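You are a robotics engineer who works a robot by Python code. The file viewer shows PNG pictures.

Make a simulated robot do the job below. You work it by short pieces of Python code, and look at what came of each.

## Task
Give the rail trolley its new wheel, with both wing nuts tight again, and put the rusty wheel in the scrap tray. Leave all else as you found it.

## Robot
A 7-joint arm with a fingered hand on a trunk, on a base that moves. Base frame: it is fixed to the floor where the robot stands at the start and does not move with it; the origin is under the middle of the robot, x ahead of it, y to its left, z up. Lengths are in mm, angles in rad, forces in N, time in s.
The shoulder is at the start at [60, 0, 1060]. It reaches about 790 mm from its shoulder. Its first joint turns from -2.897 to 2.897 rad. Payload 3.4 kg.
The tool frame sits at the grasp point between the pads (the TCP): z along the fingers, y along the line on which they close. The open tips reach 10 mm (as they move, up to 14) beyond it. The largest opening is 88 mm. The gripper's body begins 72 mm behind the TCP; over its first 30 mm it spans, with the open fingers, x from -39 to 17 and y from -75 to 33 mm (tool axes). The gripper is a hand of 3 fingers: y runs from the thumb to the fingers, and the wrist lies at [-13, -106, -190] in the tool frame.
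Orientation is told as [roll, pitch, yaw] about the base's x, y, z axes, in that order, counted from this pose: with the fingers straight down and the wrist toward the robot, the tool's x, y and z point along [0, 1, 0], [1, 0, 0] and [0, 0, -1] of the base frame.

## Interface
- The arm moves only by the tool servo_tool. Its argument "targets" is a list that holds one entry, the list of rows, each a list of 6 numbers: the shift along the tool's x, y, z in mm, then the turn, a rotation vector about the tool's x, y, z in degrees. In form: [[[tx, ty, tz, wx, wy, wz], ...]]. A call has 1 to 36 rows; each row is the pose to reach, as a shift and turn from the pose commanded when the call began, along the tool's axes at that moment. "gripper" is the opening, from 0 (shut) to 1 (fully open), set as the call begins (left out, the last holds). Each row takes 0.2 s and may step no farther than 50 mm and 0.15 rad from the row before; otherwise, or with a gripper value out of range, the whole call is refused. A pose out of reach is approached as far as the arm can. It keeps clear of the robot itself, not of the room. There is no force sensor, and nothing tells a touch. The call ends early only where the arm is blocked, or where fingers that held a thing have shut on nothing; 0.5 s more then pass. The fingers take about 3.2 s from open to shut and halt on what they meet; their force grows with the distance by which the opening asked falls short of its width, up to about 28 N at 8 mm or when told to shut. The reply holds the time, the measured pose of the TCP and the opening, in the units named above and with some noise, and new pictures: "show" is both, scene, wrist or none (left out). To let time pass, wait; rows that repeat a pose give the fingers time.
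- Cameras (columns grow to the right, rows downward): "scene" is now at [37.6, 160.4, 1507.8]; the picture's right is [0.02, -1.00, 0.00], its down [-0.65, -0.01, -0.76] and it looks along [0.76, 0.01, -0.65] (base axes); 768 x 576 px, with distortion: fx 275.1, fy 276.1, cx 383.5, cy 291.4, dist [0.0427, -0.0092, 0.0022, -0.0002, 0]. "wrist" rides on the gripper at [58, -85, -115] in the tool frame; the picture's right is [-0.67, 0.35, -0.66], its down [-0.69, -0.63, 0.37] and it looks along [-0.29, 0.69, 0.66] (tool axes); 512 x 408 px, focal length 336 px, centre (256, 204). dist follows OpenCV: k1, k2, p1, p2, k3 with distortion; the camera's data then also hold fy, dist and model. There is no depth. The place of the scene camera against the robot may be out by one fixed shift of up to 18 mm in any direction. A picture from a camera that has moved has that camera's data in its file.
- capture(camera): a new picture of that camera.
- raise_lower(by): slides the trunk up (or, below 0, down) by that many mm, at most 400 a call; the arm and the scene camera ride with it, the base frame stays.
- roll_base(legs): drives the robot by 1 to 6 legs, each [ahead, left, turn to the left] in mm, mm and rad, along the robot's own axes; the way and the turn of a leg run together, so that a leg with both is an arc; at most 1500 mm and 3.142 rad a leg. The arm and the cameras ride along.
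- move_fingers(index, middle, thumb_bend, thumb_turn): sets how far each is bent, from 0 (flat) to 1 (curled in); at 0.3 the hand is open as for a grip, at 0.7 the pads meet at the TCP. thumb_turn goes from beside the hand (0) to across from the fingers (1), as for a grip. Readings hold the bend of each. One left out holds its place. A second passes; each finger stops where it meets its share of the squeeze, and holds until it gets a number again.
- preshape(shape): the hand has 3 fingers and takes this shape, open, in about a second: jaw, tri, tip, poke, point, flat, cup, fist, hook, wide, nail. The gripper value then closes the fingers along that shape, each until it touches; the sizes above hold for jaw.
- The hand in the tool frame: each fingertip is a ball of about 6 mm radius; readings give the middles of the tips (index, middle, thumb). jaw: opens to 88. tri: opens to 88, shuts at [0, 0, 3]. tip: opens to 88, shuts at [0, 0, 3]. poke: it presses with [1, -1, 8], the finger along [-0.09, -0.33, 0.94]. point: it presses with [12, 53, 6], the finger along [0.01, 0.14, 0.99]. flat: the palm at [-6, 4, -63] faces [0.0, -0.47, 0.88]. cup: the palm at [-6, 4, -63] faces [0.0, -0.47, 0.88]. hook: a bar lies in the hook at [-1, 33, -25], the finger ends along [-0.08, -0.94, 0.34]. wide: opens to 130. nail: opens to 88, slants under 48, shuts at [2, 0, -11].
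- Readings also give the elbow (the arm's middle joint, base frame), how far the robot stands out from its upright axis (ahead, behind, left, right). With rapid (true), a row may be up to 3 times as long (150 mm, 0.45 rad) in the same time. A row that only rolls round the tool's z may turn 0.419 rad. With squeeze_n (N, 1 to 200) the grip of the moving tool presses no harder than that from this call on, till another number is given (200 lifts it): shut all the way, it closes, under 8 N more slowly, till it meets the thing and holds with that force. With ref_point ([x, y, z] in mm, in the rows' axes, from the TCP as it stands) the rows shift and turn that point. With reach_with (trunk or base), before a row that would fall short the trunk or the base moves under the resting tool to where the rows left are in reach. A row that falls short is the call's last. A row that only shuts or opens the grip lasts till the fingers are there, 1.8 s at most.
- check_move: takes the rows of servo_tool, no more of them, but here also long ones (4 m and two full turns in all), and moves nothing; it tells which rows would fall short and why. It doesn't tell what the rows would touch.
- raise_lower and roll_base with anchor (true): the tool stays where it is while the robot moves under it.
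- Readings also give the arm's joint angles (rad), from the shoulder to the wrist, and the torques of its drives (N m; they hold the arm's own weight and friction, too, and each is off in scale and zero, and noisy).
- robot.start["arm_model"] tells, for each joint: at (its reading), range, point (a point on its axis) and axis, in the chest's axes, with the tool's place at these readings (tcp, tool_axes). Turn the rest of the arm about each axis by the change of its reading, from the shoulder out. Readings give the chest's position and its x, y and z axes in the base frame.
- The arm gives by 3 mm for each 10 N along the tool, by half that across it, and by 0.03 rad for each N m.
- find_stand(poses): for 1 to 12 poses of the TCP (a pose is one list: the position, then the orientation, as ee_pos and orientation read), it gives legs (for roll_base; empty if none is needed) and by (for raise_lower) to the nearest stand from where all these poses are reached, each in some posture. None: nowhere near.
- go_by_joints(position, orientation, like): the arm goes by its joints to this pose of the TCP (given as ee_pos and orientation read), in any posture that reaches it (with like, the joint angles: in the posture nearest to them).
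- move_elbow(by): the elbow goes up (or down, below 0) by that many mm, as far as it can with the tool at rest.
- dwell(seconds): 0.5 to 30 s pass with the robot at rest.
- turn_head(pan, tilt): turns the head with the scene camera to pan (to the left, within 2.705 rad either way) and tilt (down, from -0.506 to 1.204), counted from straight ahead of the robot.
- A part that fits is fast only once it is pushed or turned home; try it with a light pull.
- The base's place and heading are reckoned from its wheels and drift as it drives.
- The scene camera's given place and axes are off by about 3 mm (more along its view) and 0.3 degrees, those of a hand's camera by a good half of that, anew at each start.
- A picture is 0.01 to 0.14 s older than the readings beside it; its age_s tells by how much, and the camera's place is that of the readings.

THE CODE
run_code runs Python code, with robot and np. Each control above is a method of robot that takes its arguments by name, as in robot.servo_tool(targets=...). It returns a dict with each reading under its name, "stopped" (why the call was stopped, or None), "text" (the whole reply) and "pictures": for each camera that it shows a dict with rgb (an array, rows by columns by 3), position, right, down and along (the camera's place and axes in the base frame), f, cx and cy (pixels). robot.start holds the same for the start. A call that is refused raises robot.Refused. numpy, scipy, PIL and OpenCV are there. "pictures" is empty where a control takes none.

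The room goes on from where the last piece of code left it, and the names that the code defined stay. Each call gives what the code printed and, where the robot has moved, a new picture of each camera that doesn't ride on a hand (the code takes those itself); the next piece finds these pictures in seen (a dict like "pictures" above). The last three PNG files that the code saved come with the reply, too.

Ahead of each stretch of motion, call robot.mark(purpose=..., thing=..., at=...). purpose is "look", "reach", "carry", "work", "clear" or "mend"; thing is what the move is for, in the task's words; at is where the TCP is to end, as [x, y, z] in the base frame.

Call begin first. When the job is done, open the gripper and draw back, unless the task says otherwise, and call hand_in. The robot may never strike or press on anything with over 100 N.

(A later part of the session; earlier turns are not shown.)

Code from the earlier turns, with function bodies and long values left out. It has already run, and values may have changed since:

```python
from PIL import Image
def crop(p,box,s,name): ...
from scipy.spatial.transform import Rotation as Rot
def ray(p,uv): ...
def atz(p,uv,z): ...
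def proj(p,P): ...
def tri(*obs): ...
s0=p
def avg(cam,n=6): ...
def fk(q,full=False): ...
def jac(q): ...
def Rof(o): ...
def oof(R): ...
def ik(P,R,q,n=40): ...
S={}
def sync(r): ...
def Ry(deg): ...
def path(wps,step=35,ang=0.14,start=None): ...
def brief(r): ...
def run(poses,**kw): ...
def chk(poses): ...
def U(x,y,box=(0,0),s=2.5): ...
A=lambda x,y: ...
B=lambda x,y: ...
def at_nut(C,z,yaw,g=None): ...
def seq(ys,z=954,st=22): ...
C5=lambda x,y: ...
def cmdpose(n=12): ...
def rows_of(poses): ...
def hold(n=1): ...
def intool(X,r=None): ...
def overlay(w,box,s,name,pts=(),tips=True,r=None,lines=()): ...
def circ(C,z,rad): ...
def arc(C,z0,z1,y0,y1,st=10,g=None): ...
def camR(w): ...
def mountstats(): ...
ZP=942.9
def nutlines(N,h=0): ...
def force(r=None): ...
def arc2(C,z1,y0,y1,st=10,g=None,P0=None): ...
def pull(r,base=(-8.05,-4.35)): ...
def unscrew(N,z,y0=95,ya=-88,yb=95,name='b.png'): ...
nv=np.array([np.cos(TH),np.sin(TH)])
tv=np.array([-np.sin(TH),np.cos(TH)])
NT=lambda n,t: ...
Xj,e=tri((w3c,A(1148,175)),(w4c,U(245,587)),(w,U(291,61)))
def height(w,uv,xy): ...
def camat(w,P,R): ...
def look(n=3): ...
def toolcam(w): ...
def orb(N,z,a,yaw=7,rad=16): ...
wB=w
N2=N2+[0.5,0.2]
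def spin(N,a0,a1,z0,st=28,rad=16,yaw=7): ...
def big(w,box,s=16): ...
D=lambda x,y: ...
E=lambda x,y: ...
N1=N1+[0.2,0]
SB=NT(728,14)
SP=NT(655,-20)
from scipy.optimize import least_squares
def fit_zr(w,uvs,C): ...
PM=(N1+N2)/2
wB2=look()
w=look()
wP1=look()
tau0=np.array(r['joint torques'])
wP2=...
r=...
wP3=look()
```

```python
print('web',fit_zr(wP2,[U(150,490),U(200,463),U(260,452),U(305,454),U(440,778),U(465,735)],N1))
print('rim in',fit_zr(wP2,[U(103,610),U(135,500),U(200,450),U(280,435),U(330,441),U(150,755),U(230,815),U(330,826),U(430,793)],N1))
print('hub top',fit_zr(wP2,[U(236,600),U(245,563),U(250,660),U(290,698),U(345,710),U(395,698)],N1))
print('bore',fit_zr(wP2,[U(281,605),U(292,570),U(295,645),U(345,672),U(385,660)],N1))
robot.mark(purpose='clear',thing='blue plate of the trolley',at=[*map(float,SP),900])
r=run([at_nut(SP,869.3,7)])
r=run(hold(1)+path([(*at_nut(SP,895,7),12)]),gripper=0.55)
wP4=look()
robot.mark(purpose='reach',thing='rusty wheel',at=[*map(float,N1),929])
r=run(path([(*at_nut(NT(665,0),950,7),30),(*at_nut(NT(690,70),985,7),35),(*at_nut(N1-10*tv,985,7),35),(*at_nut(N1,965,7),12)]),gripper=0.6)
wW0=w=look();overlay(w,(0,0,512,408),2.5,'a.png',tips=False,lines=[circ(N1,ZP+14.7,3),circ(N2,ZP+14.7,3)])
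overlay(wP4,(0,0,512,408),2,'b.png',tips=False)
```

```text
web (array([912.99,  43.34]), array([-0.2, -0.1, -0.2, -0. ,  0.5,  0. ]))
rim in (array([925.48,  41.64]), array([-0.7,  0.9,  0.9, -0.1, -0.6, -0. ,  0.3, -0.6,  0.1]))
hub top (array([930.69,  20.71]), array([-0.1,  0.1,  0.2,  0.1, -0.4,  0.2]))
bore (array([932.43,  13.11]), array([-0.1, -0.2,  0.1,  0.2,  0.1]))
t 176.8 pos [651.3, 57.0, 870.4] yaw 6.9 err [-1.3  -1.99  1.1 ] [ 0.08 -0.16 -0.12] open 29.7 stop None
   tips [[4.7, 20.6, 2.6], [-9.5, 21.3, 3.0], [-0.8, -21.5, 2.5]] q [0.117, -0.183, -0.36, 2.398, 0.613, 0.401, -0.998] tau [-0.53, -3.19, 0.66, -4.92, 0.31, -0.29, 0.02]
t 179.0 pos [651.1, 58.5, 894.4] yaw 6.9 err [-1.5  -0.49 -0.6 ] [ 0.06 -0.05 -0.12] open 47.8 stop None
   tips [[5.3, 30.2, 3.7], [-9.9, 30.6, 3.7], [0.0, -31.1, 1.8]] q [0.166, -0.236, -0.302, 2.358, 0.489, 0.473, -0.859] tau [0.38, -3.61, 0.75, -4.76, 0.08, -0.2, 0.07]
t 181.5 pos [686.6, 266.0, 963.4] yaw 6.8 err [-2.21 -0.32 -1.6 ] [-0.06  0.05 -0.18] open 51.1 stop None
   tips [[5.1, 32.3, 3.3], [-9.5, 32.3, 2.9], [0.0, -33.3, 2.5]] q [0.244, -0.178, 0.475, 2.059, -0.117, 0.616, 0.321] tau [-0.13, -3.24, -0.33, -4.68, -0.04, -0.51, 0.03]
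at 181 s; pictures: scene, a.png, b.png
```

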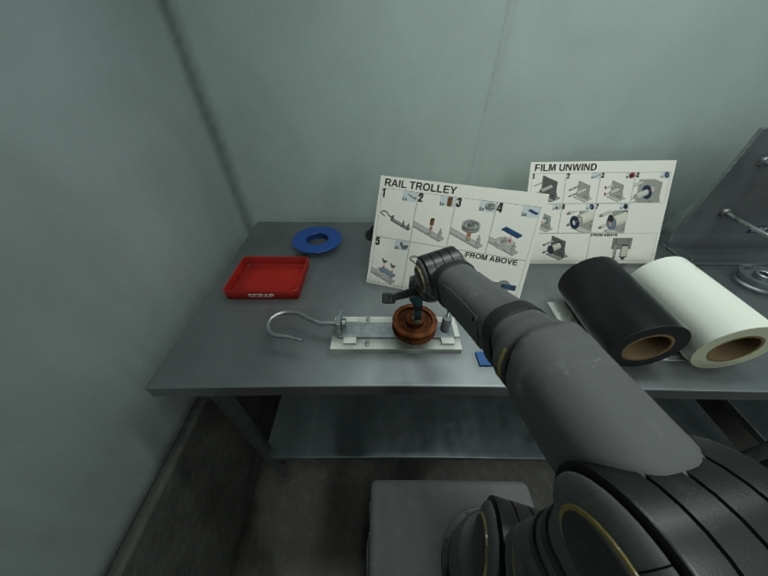

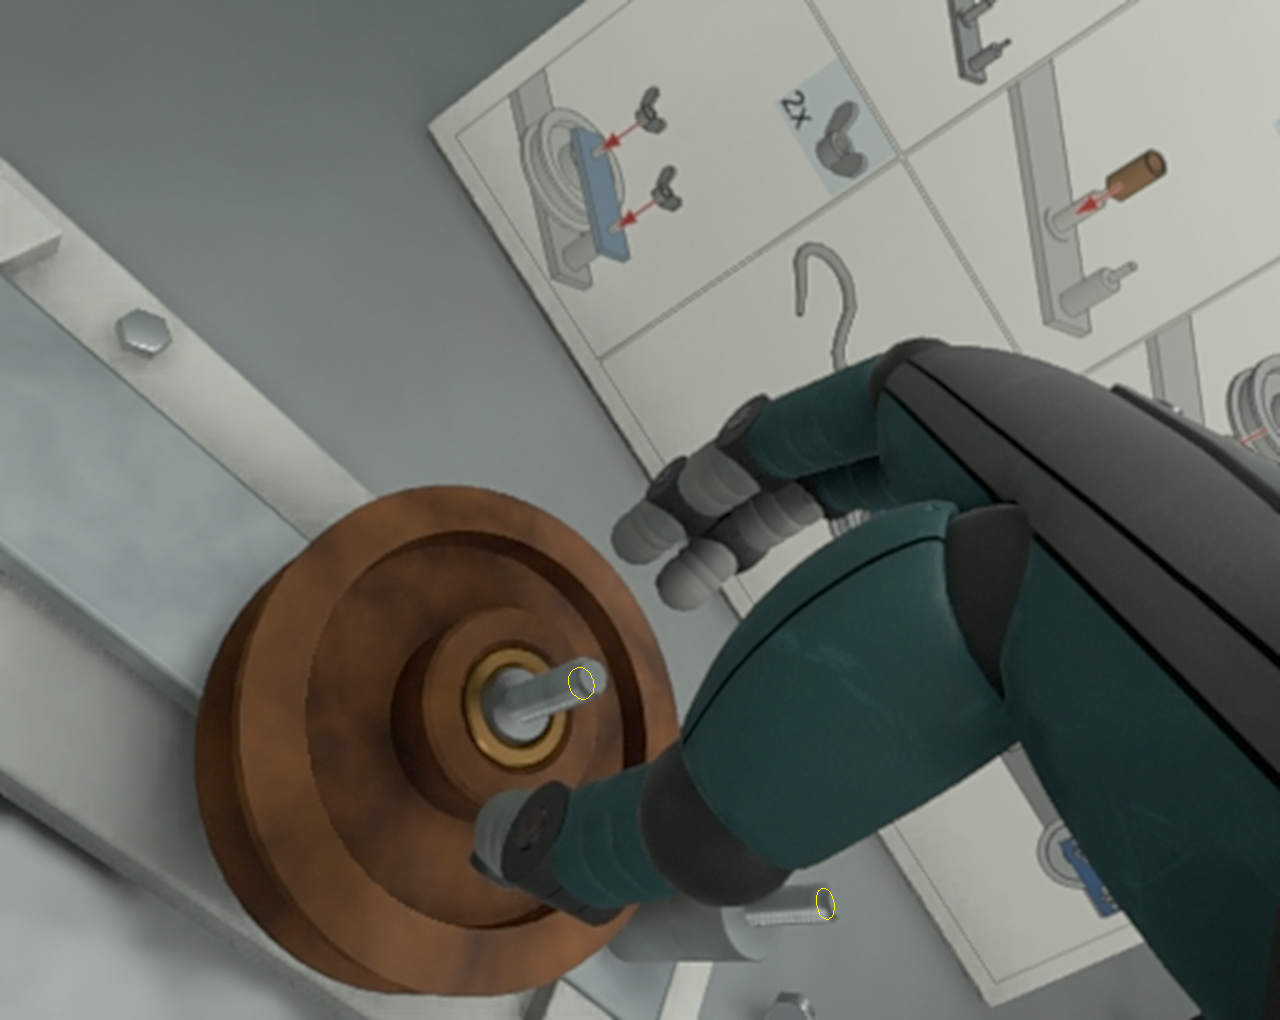

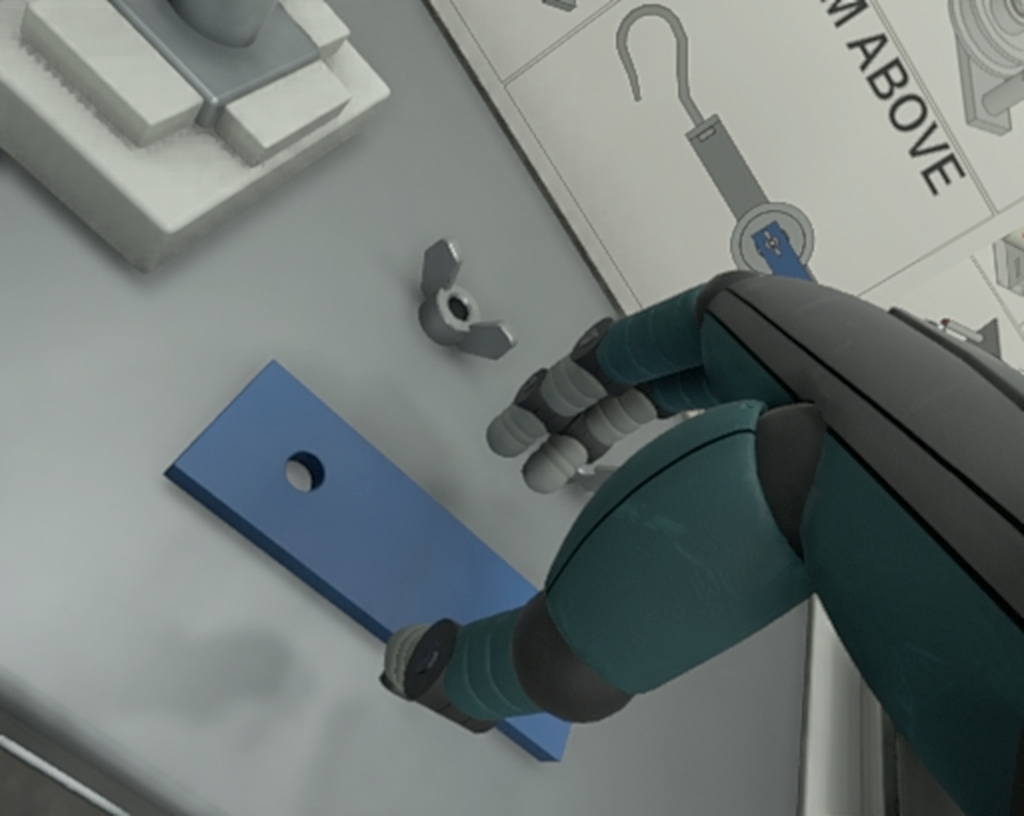

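```python
def fit_c(w,uvs,z):
    X=np.array([atz(w,uv,z)[:2] for uv in uvs])
    s=least_squares(lambda x:np.linalg.norm(X-x[:2],axis=1)-x[2],np.r_[X.mean(0),30]);return s.x,np.round(s.fun,1)
overlay(w,(140,220,260,340),9,'a.png',tips=False)
rim=[U(305,715),U(320,615),U(370,552),U(450,531),U(530,553),U(600,620),U(642,720),U(330,822),U(400,905),U(480,929),U(540,917)]
print(fit_c(w,rim,925.7));Cw=atz(w,U(592,678),ZP+14.7)[:2];print(Cw)
print('rim',fit_zr(w,rim,Cw))
print('web',fit_zr(w,[U(400,548),U(450,545),U(510,563),U(570,612),U(612,690),U(624,760)],Cw))
print('hub foot',fit_zr(w,[U(391,720),U(400,670),U(422,643),U(402,770),U(440,812)],Cw))
print('hub top',fit_zr(w,[U(422,700),U(440,640),U(505,607),U(560,627),U(597,720),U(440,768),U(480,805)],Cw))
```

```text
(array([690.49, 265.04,  41.23]), array([-1.1,  0.7,  1.6,  0.2, -0.8, -1.3,  1.1, -0.9,  0. ,  0.2,  0.3]))
[691.64 263.78]
rim (array([923.5 ,  41.89]), array([-0.9,  1.1,  2.1,  0.7, -0.5, -1.3,  0.8, -1. , -0.3, -0.3, -0.3]))
web (array([914.51,  42.62]), array([ 0.4, -0.2, -0.7, -0.8, -0. ,  1.4]))
hub foot (array([918.4 ,  21.72]), array([-0.2,  0.2, -0.1,  0.1,  0. ]))
hub top (array([932.13,  21.84]), array([ 0. ,  0. , -0.2,  0.7, -0.5,  0.2, -0.2]))
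at 181 s; pictures: a.png
```

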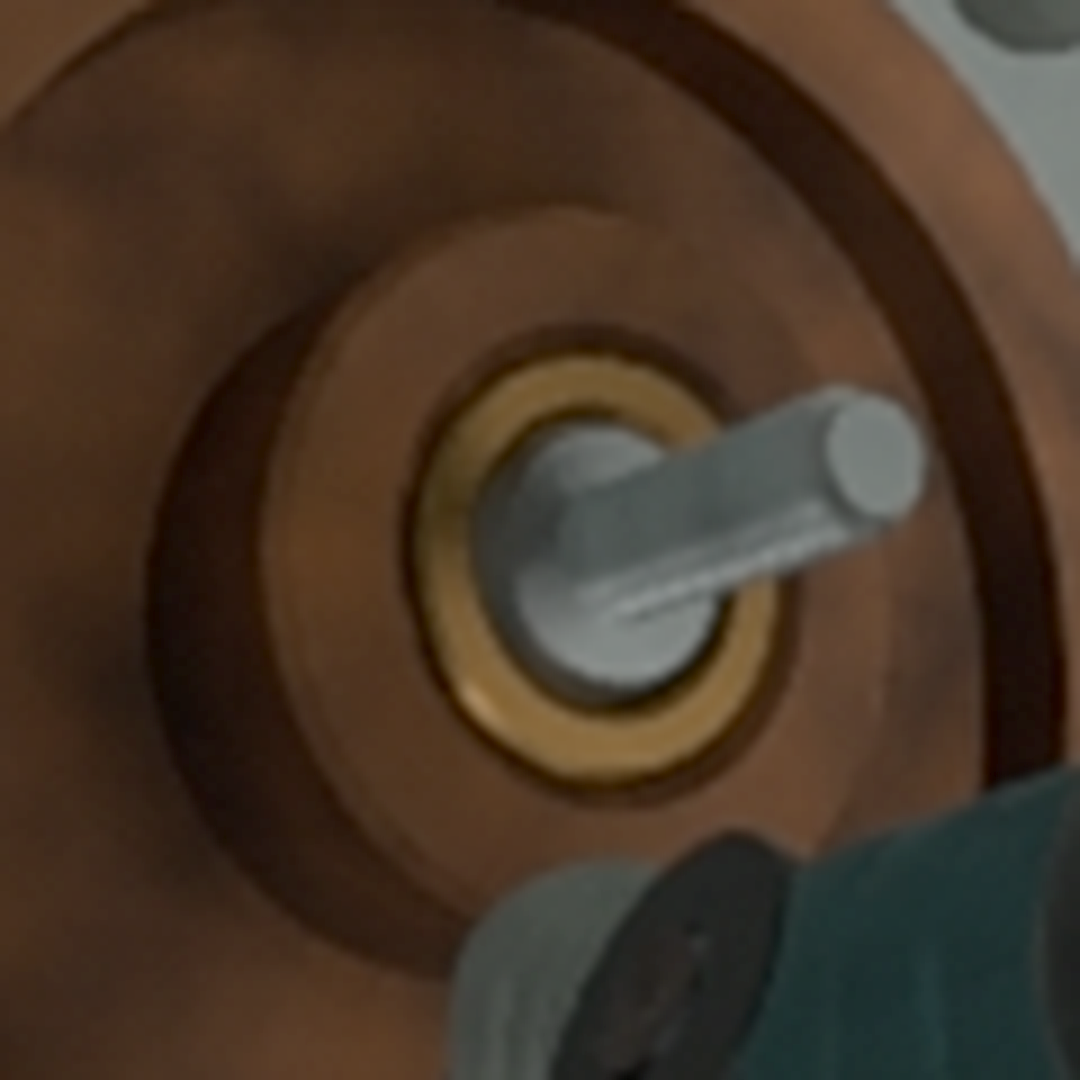

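```python
CW=np.array([690.0,264.8])
r=run(path([(*at_nut(CW,945,7),8),(*at_nut(CW,927.5,7),6)]),gripper=0.55)
tau0=np.array(r['joint torques'])
r=run(hold(1),gripper=0,squeeze_n=22)
wW1=look();overlay(wW1,(0,0,512,408),2.5,'a.png',tips=False,lines=[circ(N1,ZP+14.7,3)])
if r['opening']>30:
    robot.mark(purpose='carry',thing='rusty wheel',at=[855,680,905])
    r=run(path([(*at_nut(CW,955,7),6)]))
    print(np.array(r['joint torques'])-tau0)
    wW2=look();overlay(wW2,(0,0,512,408),2.5,'b.png',tips=False,lines=[circ(N1,ZP+14.7,3)])
```

```text
t 183.3 pos [689.8, 265.7, 927.2] yaw 6.9 err [-0.04 -0.39 -0.3 ] [-0.16 -0.08 -0.12] open 47.1 stop None
   tips [[5.2, 30.4, 3.7], [-9.2, 29.2, 3.1], [0.2, -29.6, 2.2]] q [0.26, -0.127, 0.506, 2.136, -0.197, 0.497, 0.403] tau [0.25, -3.81, -0.31, -3.98, -0.13, -0.37, 0.07]
t 184.7 pos [689.8, 266.0, 926.8] yaw 6.9 err [-0.04 -0.09 -0.7 ] [-0.06  0.05 -0.12] open 33.9 stop None
   tips [[4.5, 22.2, 3.4], [-9.7, 21.8, 3.0], [0.2, -24.9, 2.4]] q [0.26, -0.126, 0.506, 2.135, -0.197, 0.499, 0.403] tau [0.46, -3.06, -0.77, -4.44, -0.14, -0.09, -0.05]
t 186.1 pos [690.9, 267.0, 952.9] yaw 6.9 err [ 1.06  0.91 -2.1 ] [-0.12  0.04 -0.07] open 29.3 stop None
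   tips [[4.8, 20.2, 3.0], [-10.6, 21.5, 3.8], [-1.0, -25.0, 2.8]] q [0.244, -0.157, 0.476, 2.072, -0.138, 0.586, 0.339] tau [0.05, -7.26, -0.7, -8.94, -0.14, -1.27, 0.06]
[-0.2  -3.45 -0.39 -4.96 -0.01 -0.9  -0.01]
at 186 s; pictures: scene, a.png, b.png
```

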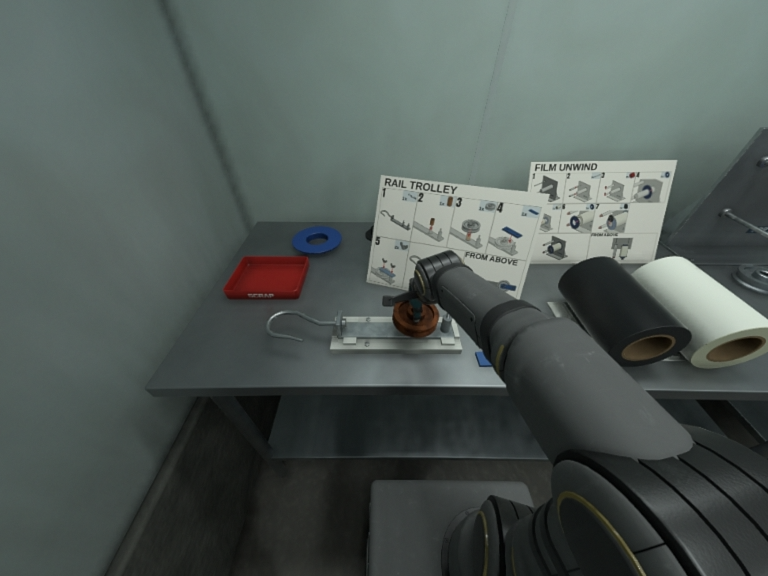

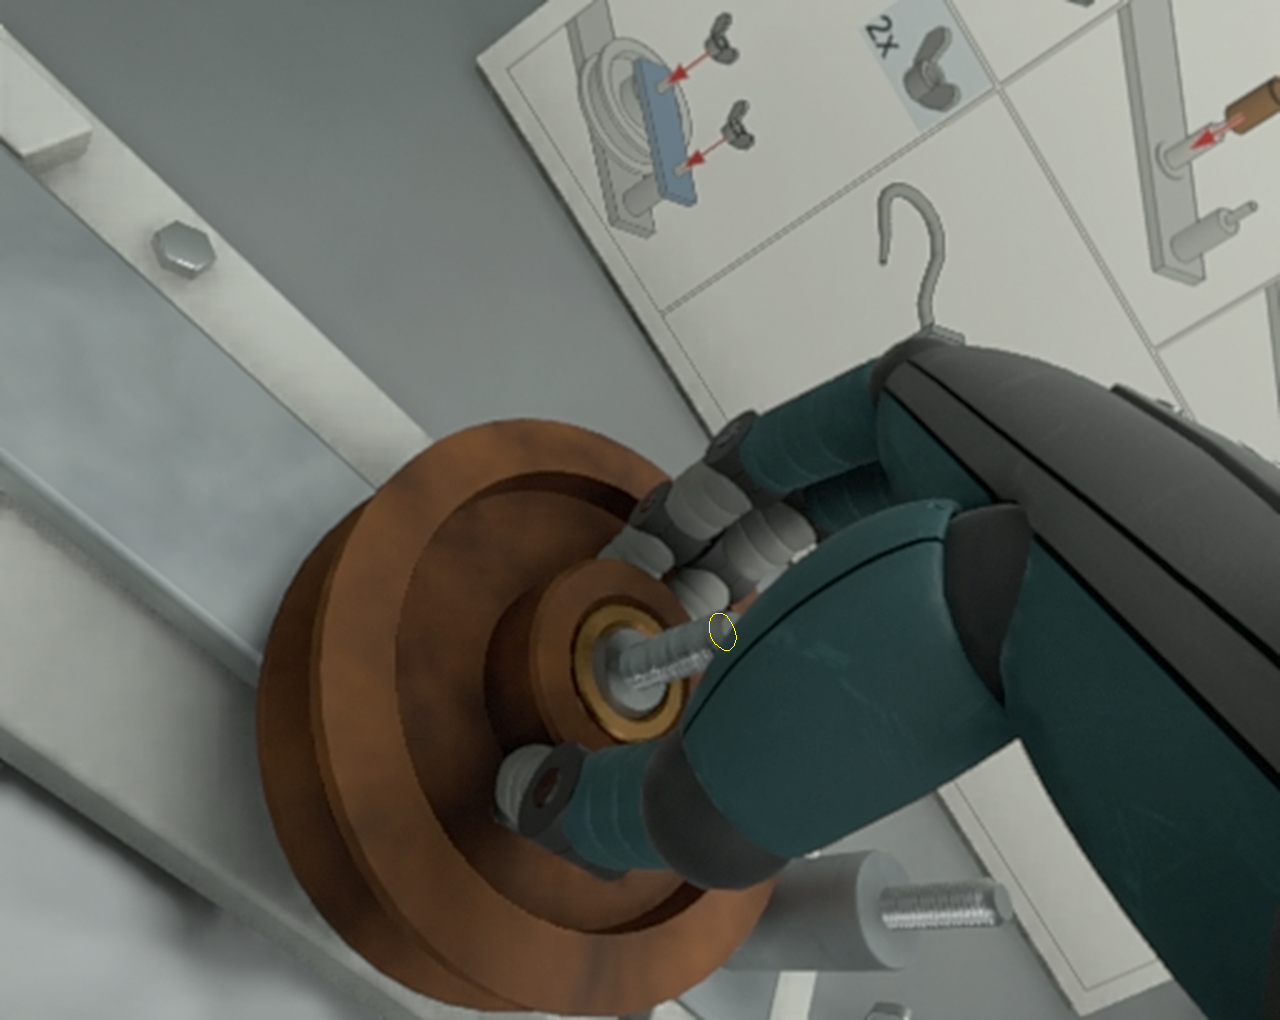

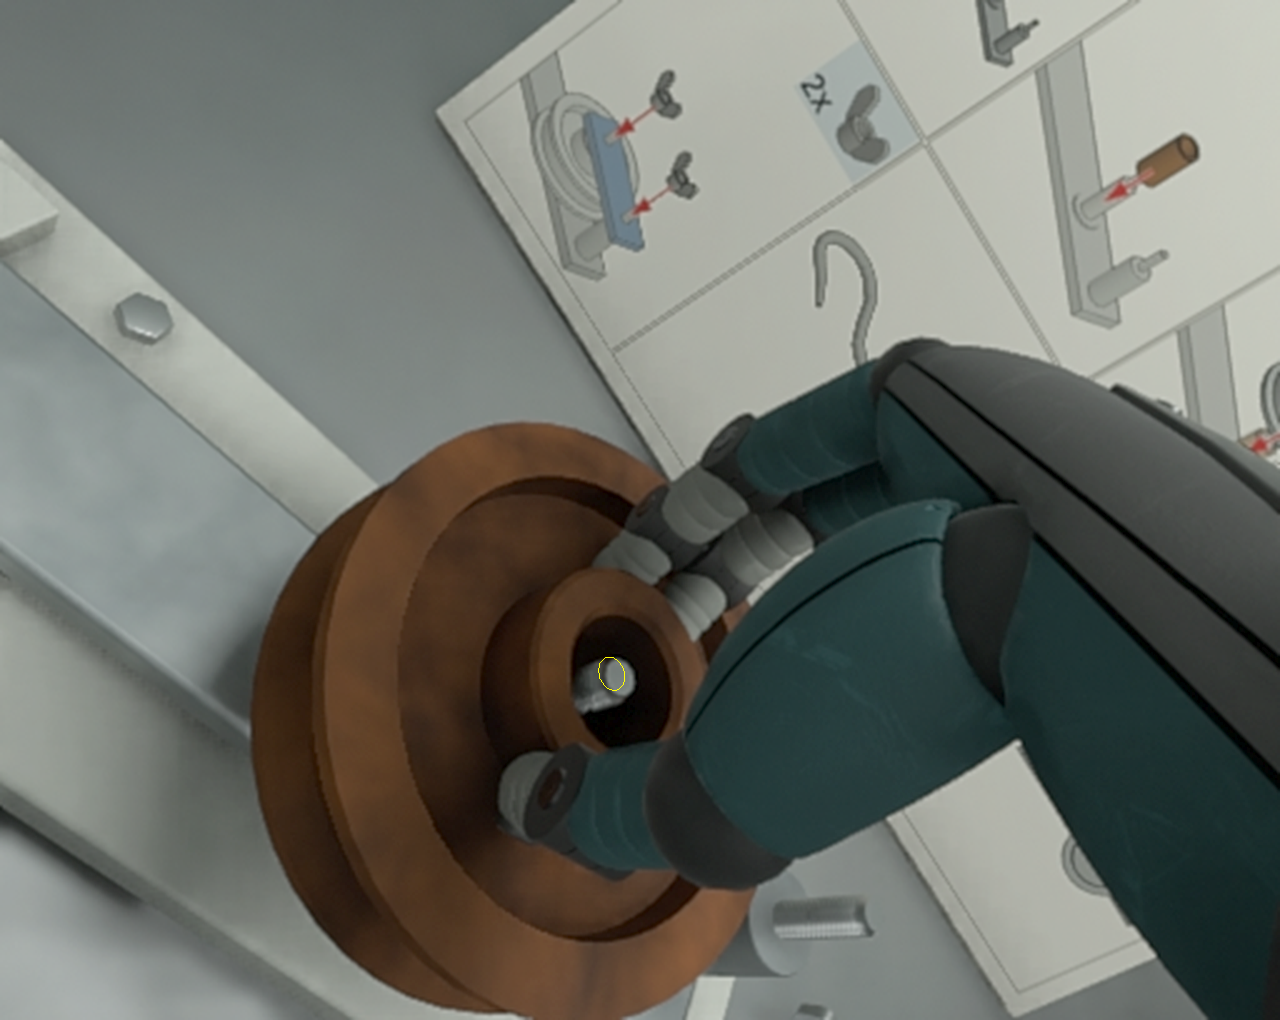

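```python
r=run(path([(*at_nut(CW,988,7),7)]))
wW3=look();overlay(wW3,(0,0,512,408),2.5,'b.png',tips=False)
Image.fromarray(np.hstack([big(x,(180,190,310,350),4) for x in (wW1,wW2,wW3)])).save('a.png')
s3=avg('scene');crop(s3,(210,215,350,315),8,'c.png')
```

```text
t 187.8 pos [691.5, 265.0, 985.8] yaw 6.9 err [ 1.66 -1.09 -2.2 ] [-0.12  0.04 -0.07] open 29.1 stop None
   tips [[4.4, 20.9, 2.8], [-10.6, 21.5, 3.8], [-0.4, -25.4, 2.8]] q [0.232, -0.187, 0.452, 1.993, -0.094, 0.691, 0.291] tau [0.06, -7.35, -0.84, -9.02, -0.12, -1.29, 0.06]
at 188 s; pictures: scene, b.png, a.png, c.png
```

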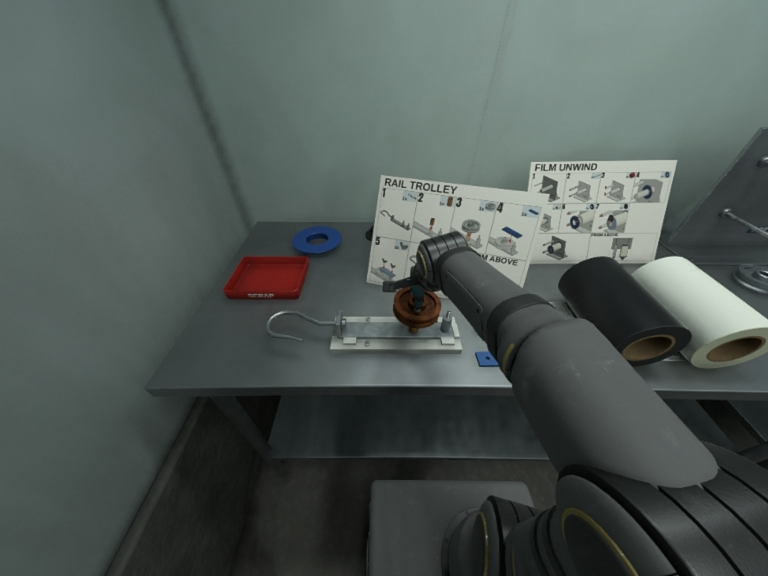

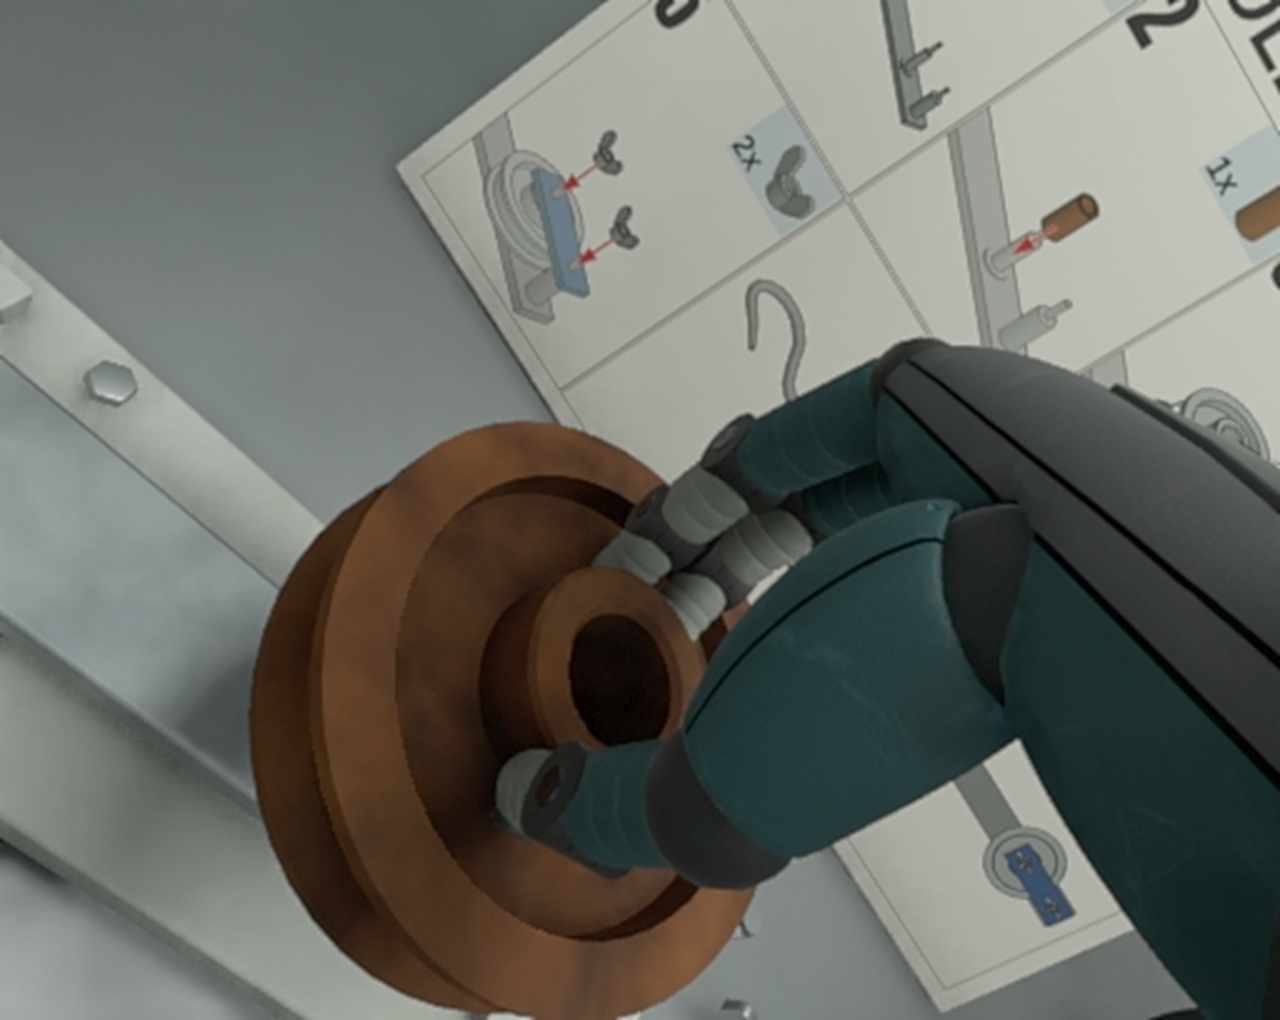

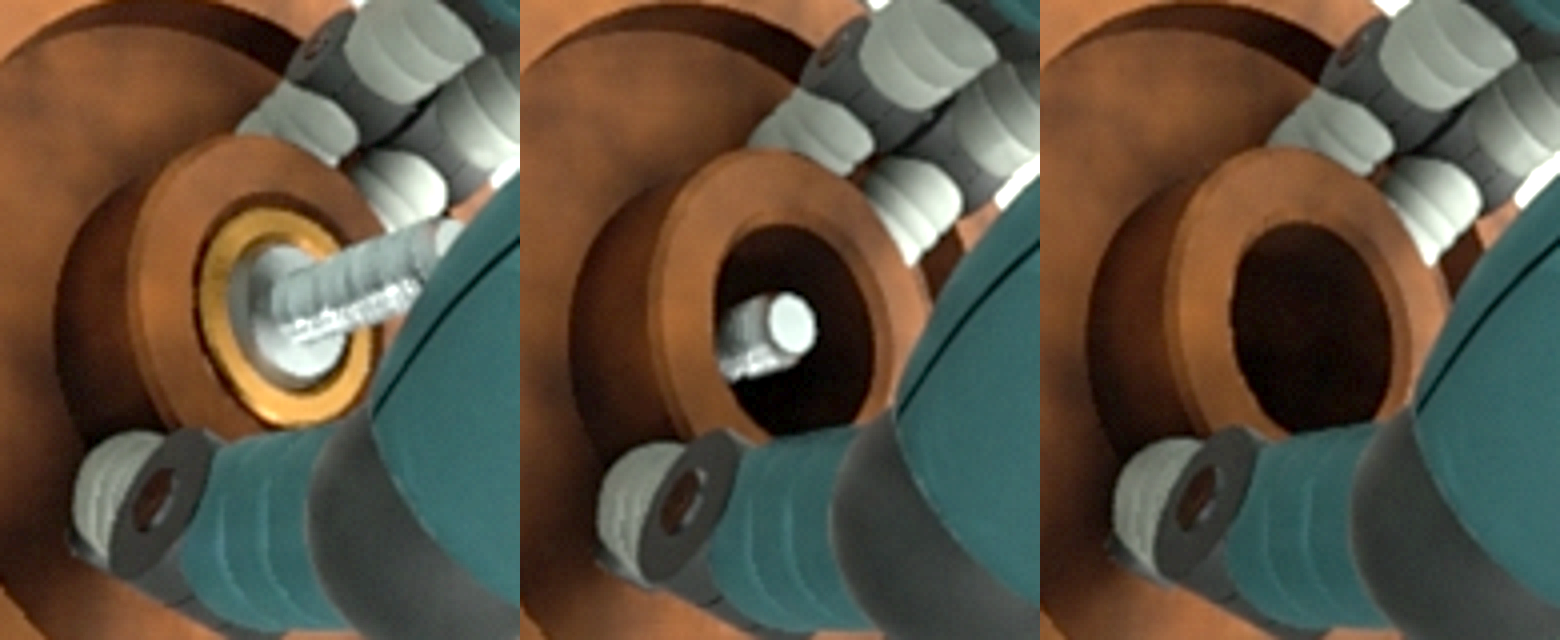

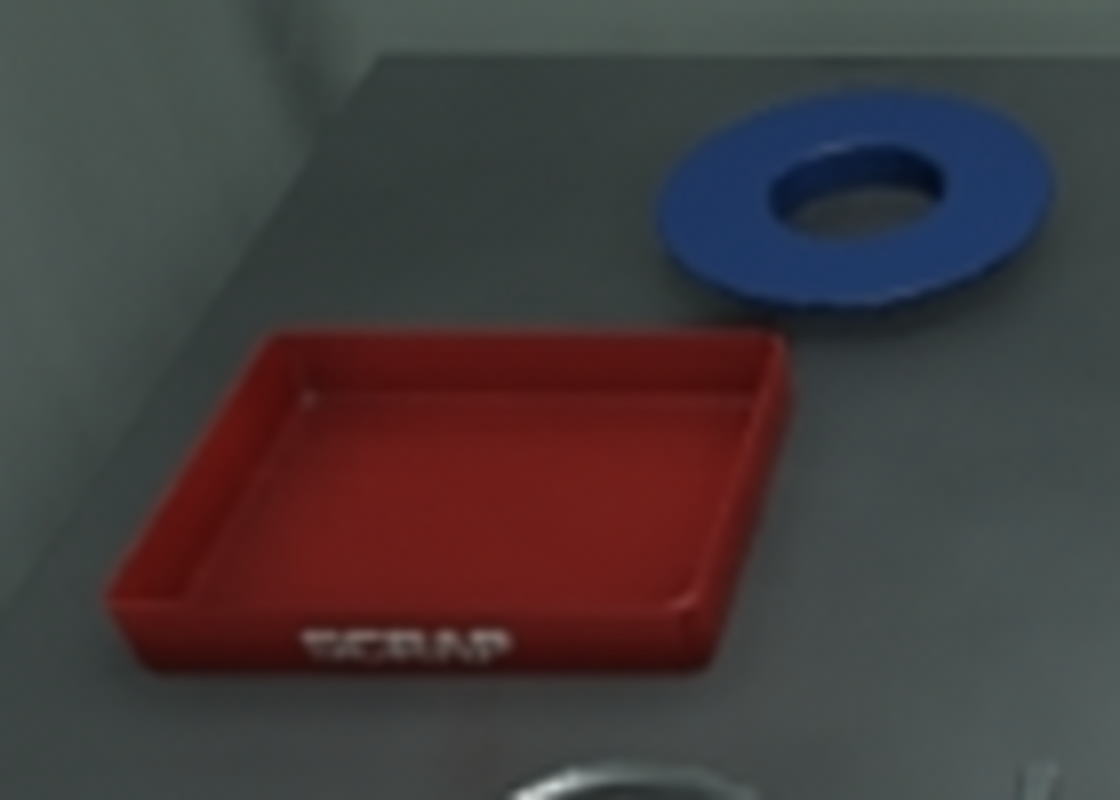

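```python
F=lambda x,y:U(x,y,(210,215),8)
nt=lambda X:np.r_[X[:2]@nv,X[:2]@tv,X[2:]]
bl=atz(s3,F(145,672),861);br=atz(s3,F(712,672),861);print(nt(bl),nt(br),height(s3,F(106,602),bl),height(s3,F(700,603),br))
T=np.array([atz(s3,F(*u),893) for u in [(106,602),(700,603),(787,333),(270,330)]]);print([nt(x) for x in T],T.mean(0))
print('jig chk',nt(atz(s3,(461.5,349),880.5)),nt(Xj))
print('card',nt(atz(s3,(366.5,281.5),863)),nt(tri((s3,(381,176.5)),(s0,(329,194.5)))[0]))
TC=T.mean(0)[:2]
for yaw in (30,45):
    for d in (0,25): chk([at_nut(TC-d*tv,908,yaw)])
print(robot.find_stand(poses=[[*map(float,TC),908,0,0,0.6]])['text'],r['robot x, y, heading'])
def wheelpose(w,rim_in,rim_out,hub=()):
    t=toolcam(w)
    def f(x):
        R=Rot.from_rotvec([x[3],x[4],0]).as_matrix();out=[]
        for uvs,rad,dz in ((rim_in,41.4,0),(rim_out,52.3,0),(hub,21.3,-6)):
            for uv in uvs:
                o,v=ray(t,uv);o=R.T@(o-x[:3]);v=R.T@v;X=o+v*(dz-o[2])/v[2];out.append(np.linalg.norm(X[:2])-rad)
        return out
    s=least_squares(f,np.zeros(5),x_scale=[1,1,1,.02,.02]);return s.x[:3],np.degrees(s.x[3:]),np.std(s.fun)
UU=lambda L:[U(*u) for u in L]
print(wheelpose(wW1,UU([(395,670),(410,570),(460,497),(550,470),(620,490),(430,800),(510,895),(610,934),(680,922)]),UU([(321,680),(345,550),(430,445),(525,418),(620,445),(355,830),(450,955),(620,1015),(720,975),(770,905)])))
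print(wheelpose(wW3,UU([(396,680),(415,575),(470,498),(550,474),(620,495),(425,810),(500,905),(590,940),(660,925)]),UU([(322,690),(350,555),(440,447),(530,421),(620,448),(350,835),(440,965),(690,985),(745,905)])))
```

```text
[852.39 680.28 861.  ] [851.75 485.23 861.  ] 894.1207087163106 892.8313552189549
[array([853.43, 681.46, 893.  ]), array([852.55, 482.82, 893.  ]), array([1008.45,  484.58,  893.  ]), array([1009.49,  684.72,  893.  ])] [855.36 689.52 893.  ]
jig chk [669.23  70.2  880.5 ] [764.78  73.04 880.41]
card [921.93 297.99 863.  ] [1095.7   254.54 1109.23]
would fall short: row 1 (row 1: the arm is stretched; short by 145.0 mm and 0.122 rad; no clear posture reaches the last pose from here; it does with the base 141.0 mm ahead and 141.0 to the left; with reach_with the robot looks for a place from which the rows are in reach)
fingertips at the last pose, as now bent (base frame): [[872.0, 704.0, 904.0], [879.0, 691.0, 903.0], [834.0, 677.0, 904.0]]
would fall short: row 1 (row 1: the arm is stretched; short by 126.0 mm and 0.122 rad; no clear posture reaches the last pose from here; it does with the base 141.0 mm ahead and 141.0 to the left; with reach_with the robot looks for a place from which the rows are in reach)
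fingertips at the last pose, as now bent (base frame): [[874.0, 679.0, 904.0], [882.0, 666.0, 903.0], [837.0, 652.0, 904.0]]
would fall short: row 1 (row 1: the arm is stretched; short by 140.0 mm and 0.209 rad; no clear posture reaches the last pose from here; it does with the base 141.0 mm ahead and 141.0 to the left; with reach_with the robot looks for a place from which the rows are in reach)
fingertips at the last pose, as now bent (base frame): [[867.0, 707.0, 904.0], [878.0, 697.0, 903.0], [838.0, 671.0, 904.0]]
would fall short: row 1 (row 1: the arm is stretched; short by 123.0 mm and 0.175 rad; no clear posture reaches the last pose from here; it does with the base 200.0 mm ahead and 0.0 to the left; with reach_with the robot looks for a place from which the rows are in reach)
fingertips at the last pose, as now bent (base frame): [[870.0, 682.0, 904.0], [880.0, 672.0, 903.0], [841.0, 647.0, 904.0]]
legs: [[75.0, 375.0, 0.0]]
by: 100.0 [250.5, 117.7, 0.116]
(array([-1.79, -1.  , -1.  ]), array([ 1.67, -0.83]), np.float64(0.25140982411761165))
(array([-2.78, -1.45,  2.06]), array([0.07, 3.92]), np.float64(0.2910411857395972))
at 188 s; pictures: scene
```

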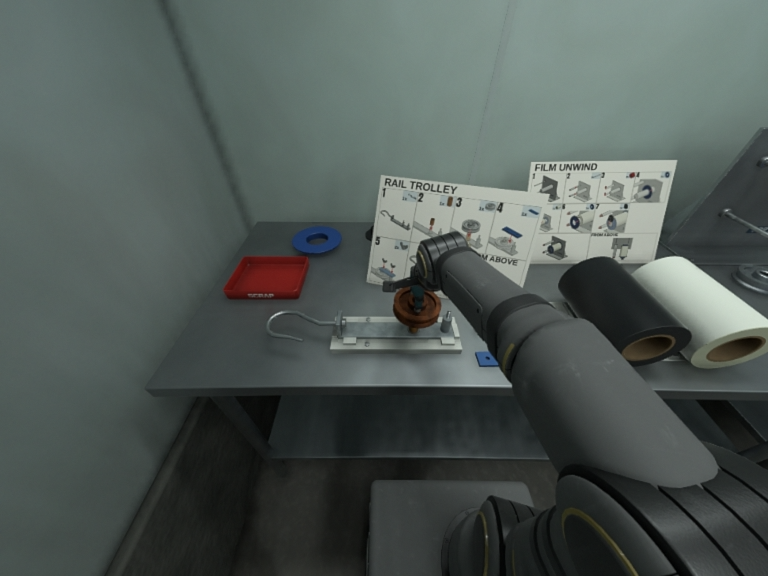

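```python
HOME=np.array([250.5,117.8,0.116])
print('wall',nt(atz(s3,(150,510),0)),nt(atz(s3,(195,410),0)))
r=run(path([(*at_nut(CW,1006,7),8),(*at_nut(CW+12*tv,1022,9),12)]))
r=robot.roll_base(legs=[[20,330,0]]);print(r['text']);S['r']=r
S['P'],S['R']=cmdpose(16);print(S['P'],np.degrees(oof(S['R'])))
w=look();overlay(w,(0,0,512,408),2,'b.png',tips=False)
s4=avg('scene')
overlay(s4,(280,200,620,400),4,'a.png',tips=False,lines=[np.vstack([T,T[:1]])],pts=[np.r_[N1,957.6],np.r_[N2,957.6]])
```

```text
wall [ 543.76 1170.51    0.  ] [ 933.81 1195.78    0.  ]
t 189.5 pos [688.1, 278.1, 1019.2] yaw 8.8 err [-0.28  0.1  -2.8 ] [-0.14  0.15 -0.18] open 28.8 stop None
   tips [[4.4, 20.9, 2.8], [-10.6, 21.5, 3.8], [-1.3, -25.3, 3.1]] q [0.211, -0.188, 0.452, 1.885, -0.073, 0.798, 0.258] tau [-0.13, -6.56, -0.53, -9.12, -0.19, -1.28, 0.12]
time_s: 191.7
ee_pos: [668.2, 608.6, 1020.8]
orientation: [0.0, 0.002, 0.158]
opening: 29.1
shape: jaw
bend: [0.57, 0.56, 0.55, 1.0]
fingertips: [[4.4, 20.9, 2.8], [-8.9, 21.4, 3.5], [-0.4, -25.4, 2.3]]
joint angles: [0.211, -0.188, 0.449, 1.887, -0.072, 0.796, 0.257]
joint torques: [-0.36, -6.47, -0.21, -9.09, -0.08, -1.36, 0.13]
elbow: [274.5, 471.4, 1220.3]
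trunk travel left (down, up): [-433.0, 157.0]
robot x, y, heading: [229.6, 444.7, 0.123]
stands out: [506.0, 277.0, 267.0, 273.0]
chest position: [230.0, 450.6, 960.4]
chest axes: [[0.9925, 0.1219, -0.0001], [-0.1219, 0.9925, 0.0], [0.0, 0.0, 1.0]]
head pan, tilt: [0.002, 0.75]
[ 668.15  609.95 1020.6 ] [-0.05 -0.09  8.96]
at 192 s; pictures: scene, b.png, a.png
```

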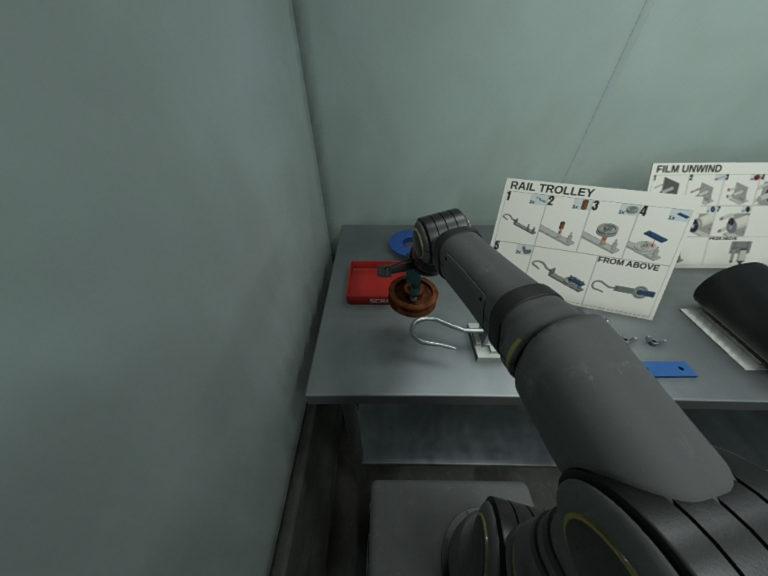

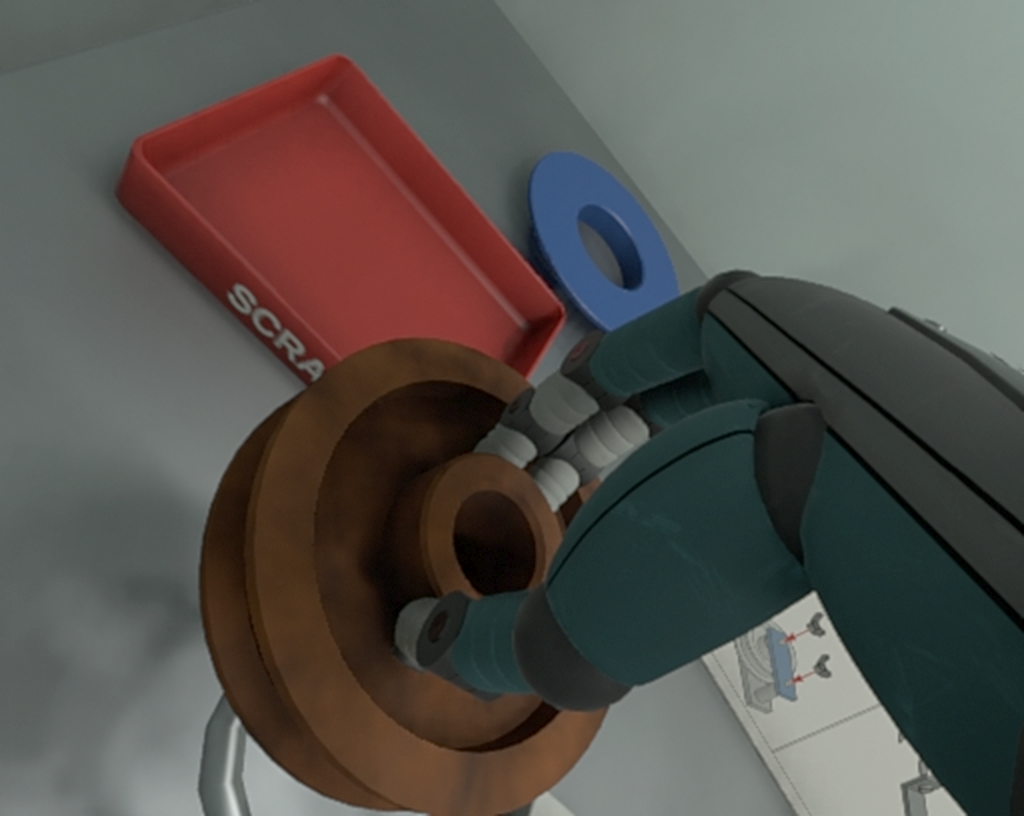

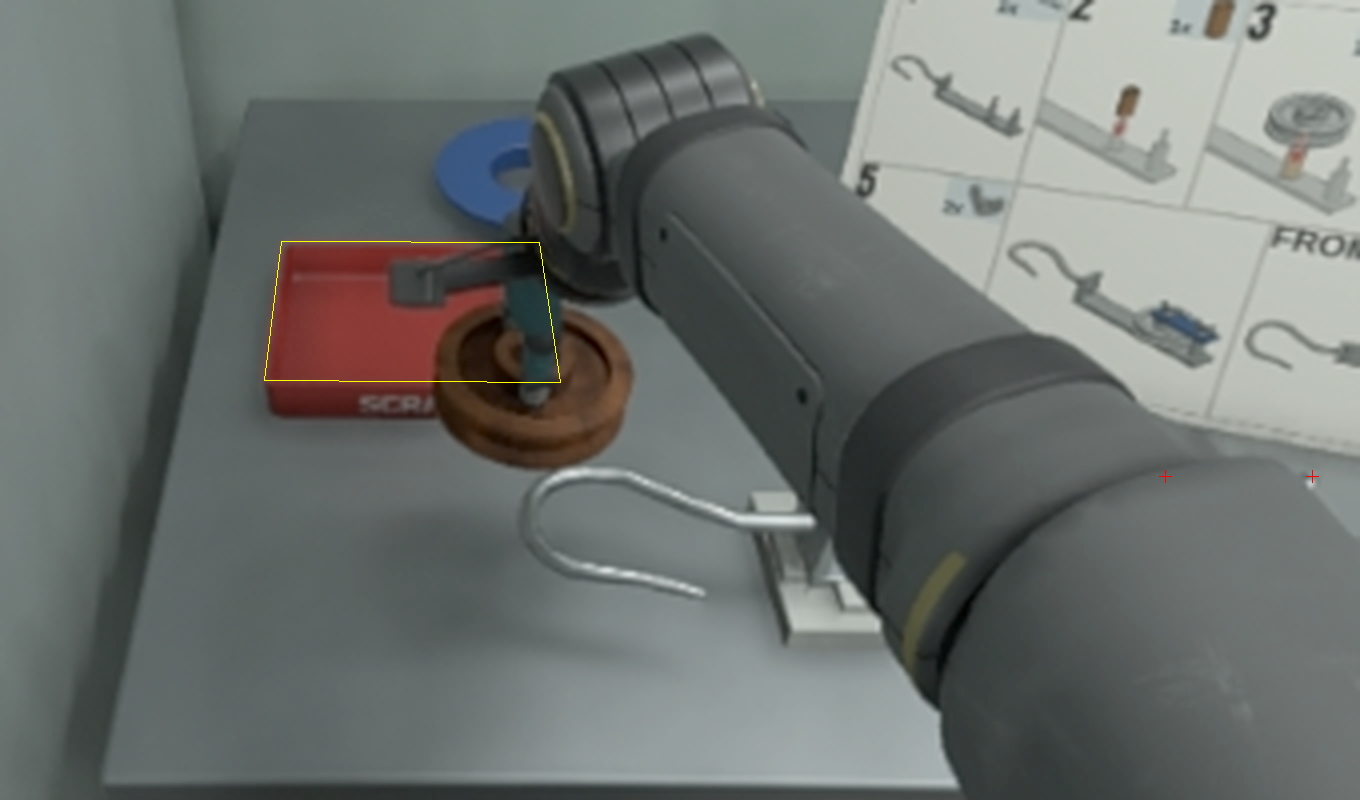

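```python
TW=NT(926,570)
ps=path([(*at_nut(NT(860,555),985,13),25),(*at_nut(TW,955,15),20),(*at_nut(TW,915,15),14),(*at_nut(TW,902,15),4)])
chk(ps[-3:])
print([nt(atz(w,U(*u,s=2),893)) for u in [(135,143),(342,54),(566,313)]])
if 'every row' in robot.check_move(targets=[rows_of(ps)])['text']:
    r=run(ps)
    w=look();overlay(w,(0,0,512,408),2,'b.png',tips=False)
```

```text
every row is in reach
fingertips at the last pose, as now bent (base frame): [[870.0, 687.0, 899.0], [874.0, 673.0, 899.0], [827.0, 670.0, 899.0]]
[array([850.29, 688.75, 893.  ]), array([1004.86,  689.72,  893.  ]), array([1007.47,  489.79,  893.  ])]
t 196.1 pos [851.5, 676.2, 900.7] yaw 15.0 err [-0.16 -0.69 -1.3 ] [-0.38  0.31 -0.04] open 28.0 stop None
   tips [[5.0, 20.6, 3.7], [-8.9, 21.4, 3.5], [-1.2, -24.7, 3.4]] q [-0.003, 0.7, 0.403, 1.178, -0.501, 0.705, 0.382] tau [0.53, -16.6, 2.54, -7.83, -0.14, -1.18, 0.06]
at 196 s; pictures: scene, b.png
```

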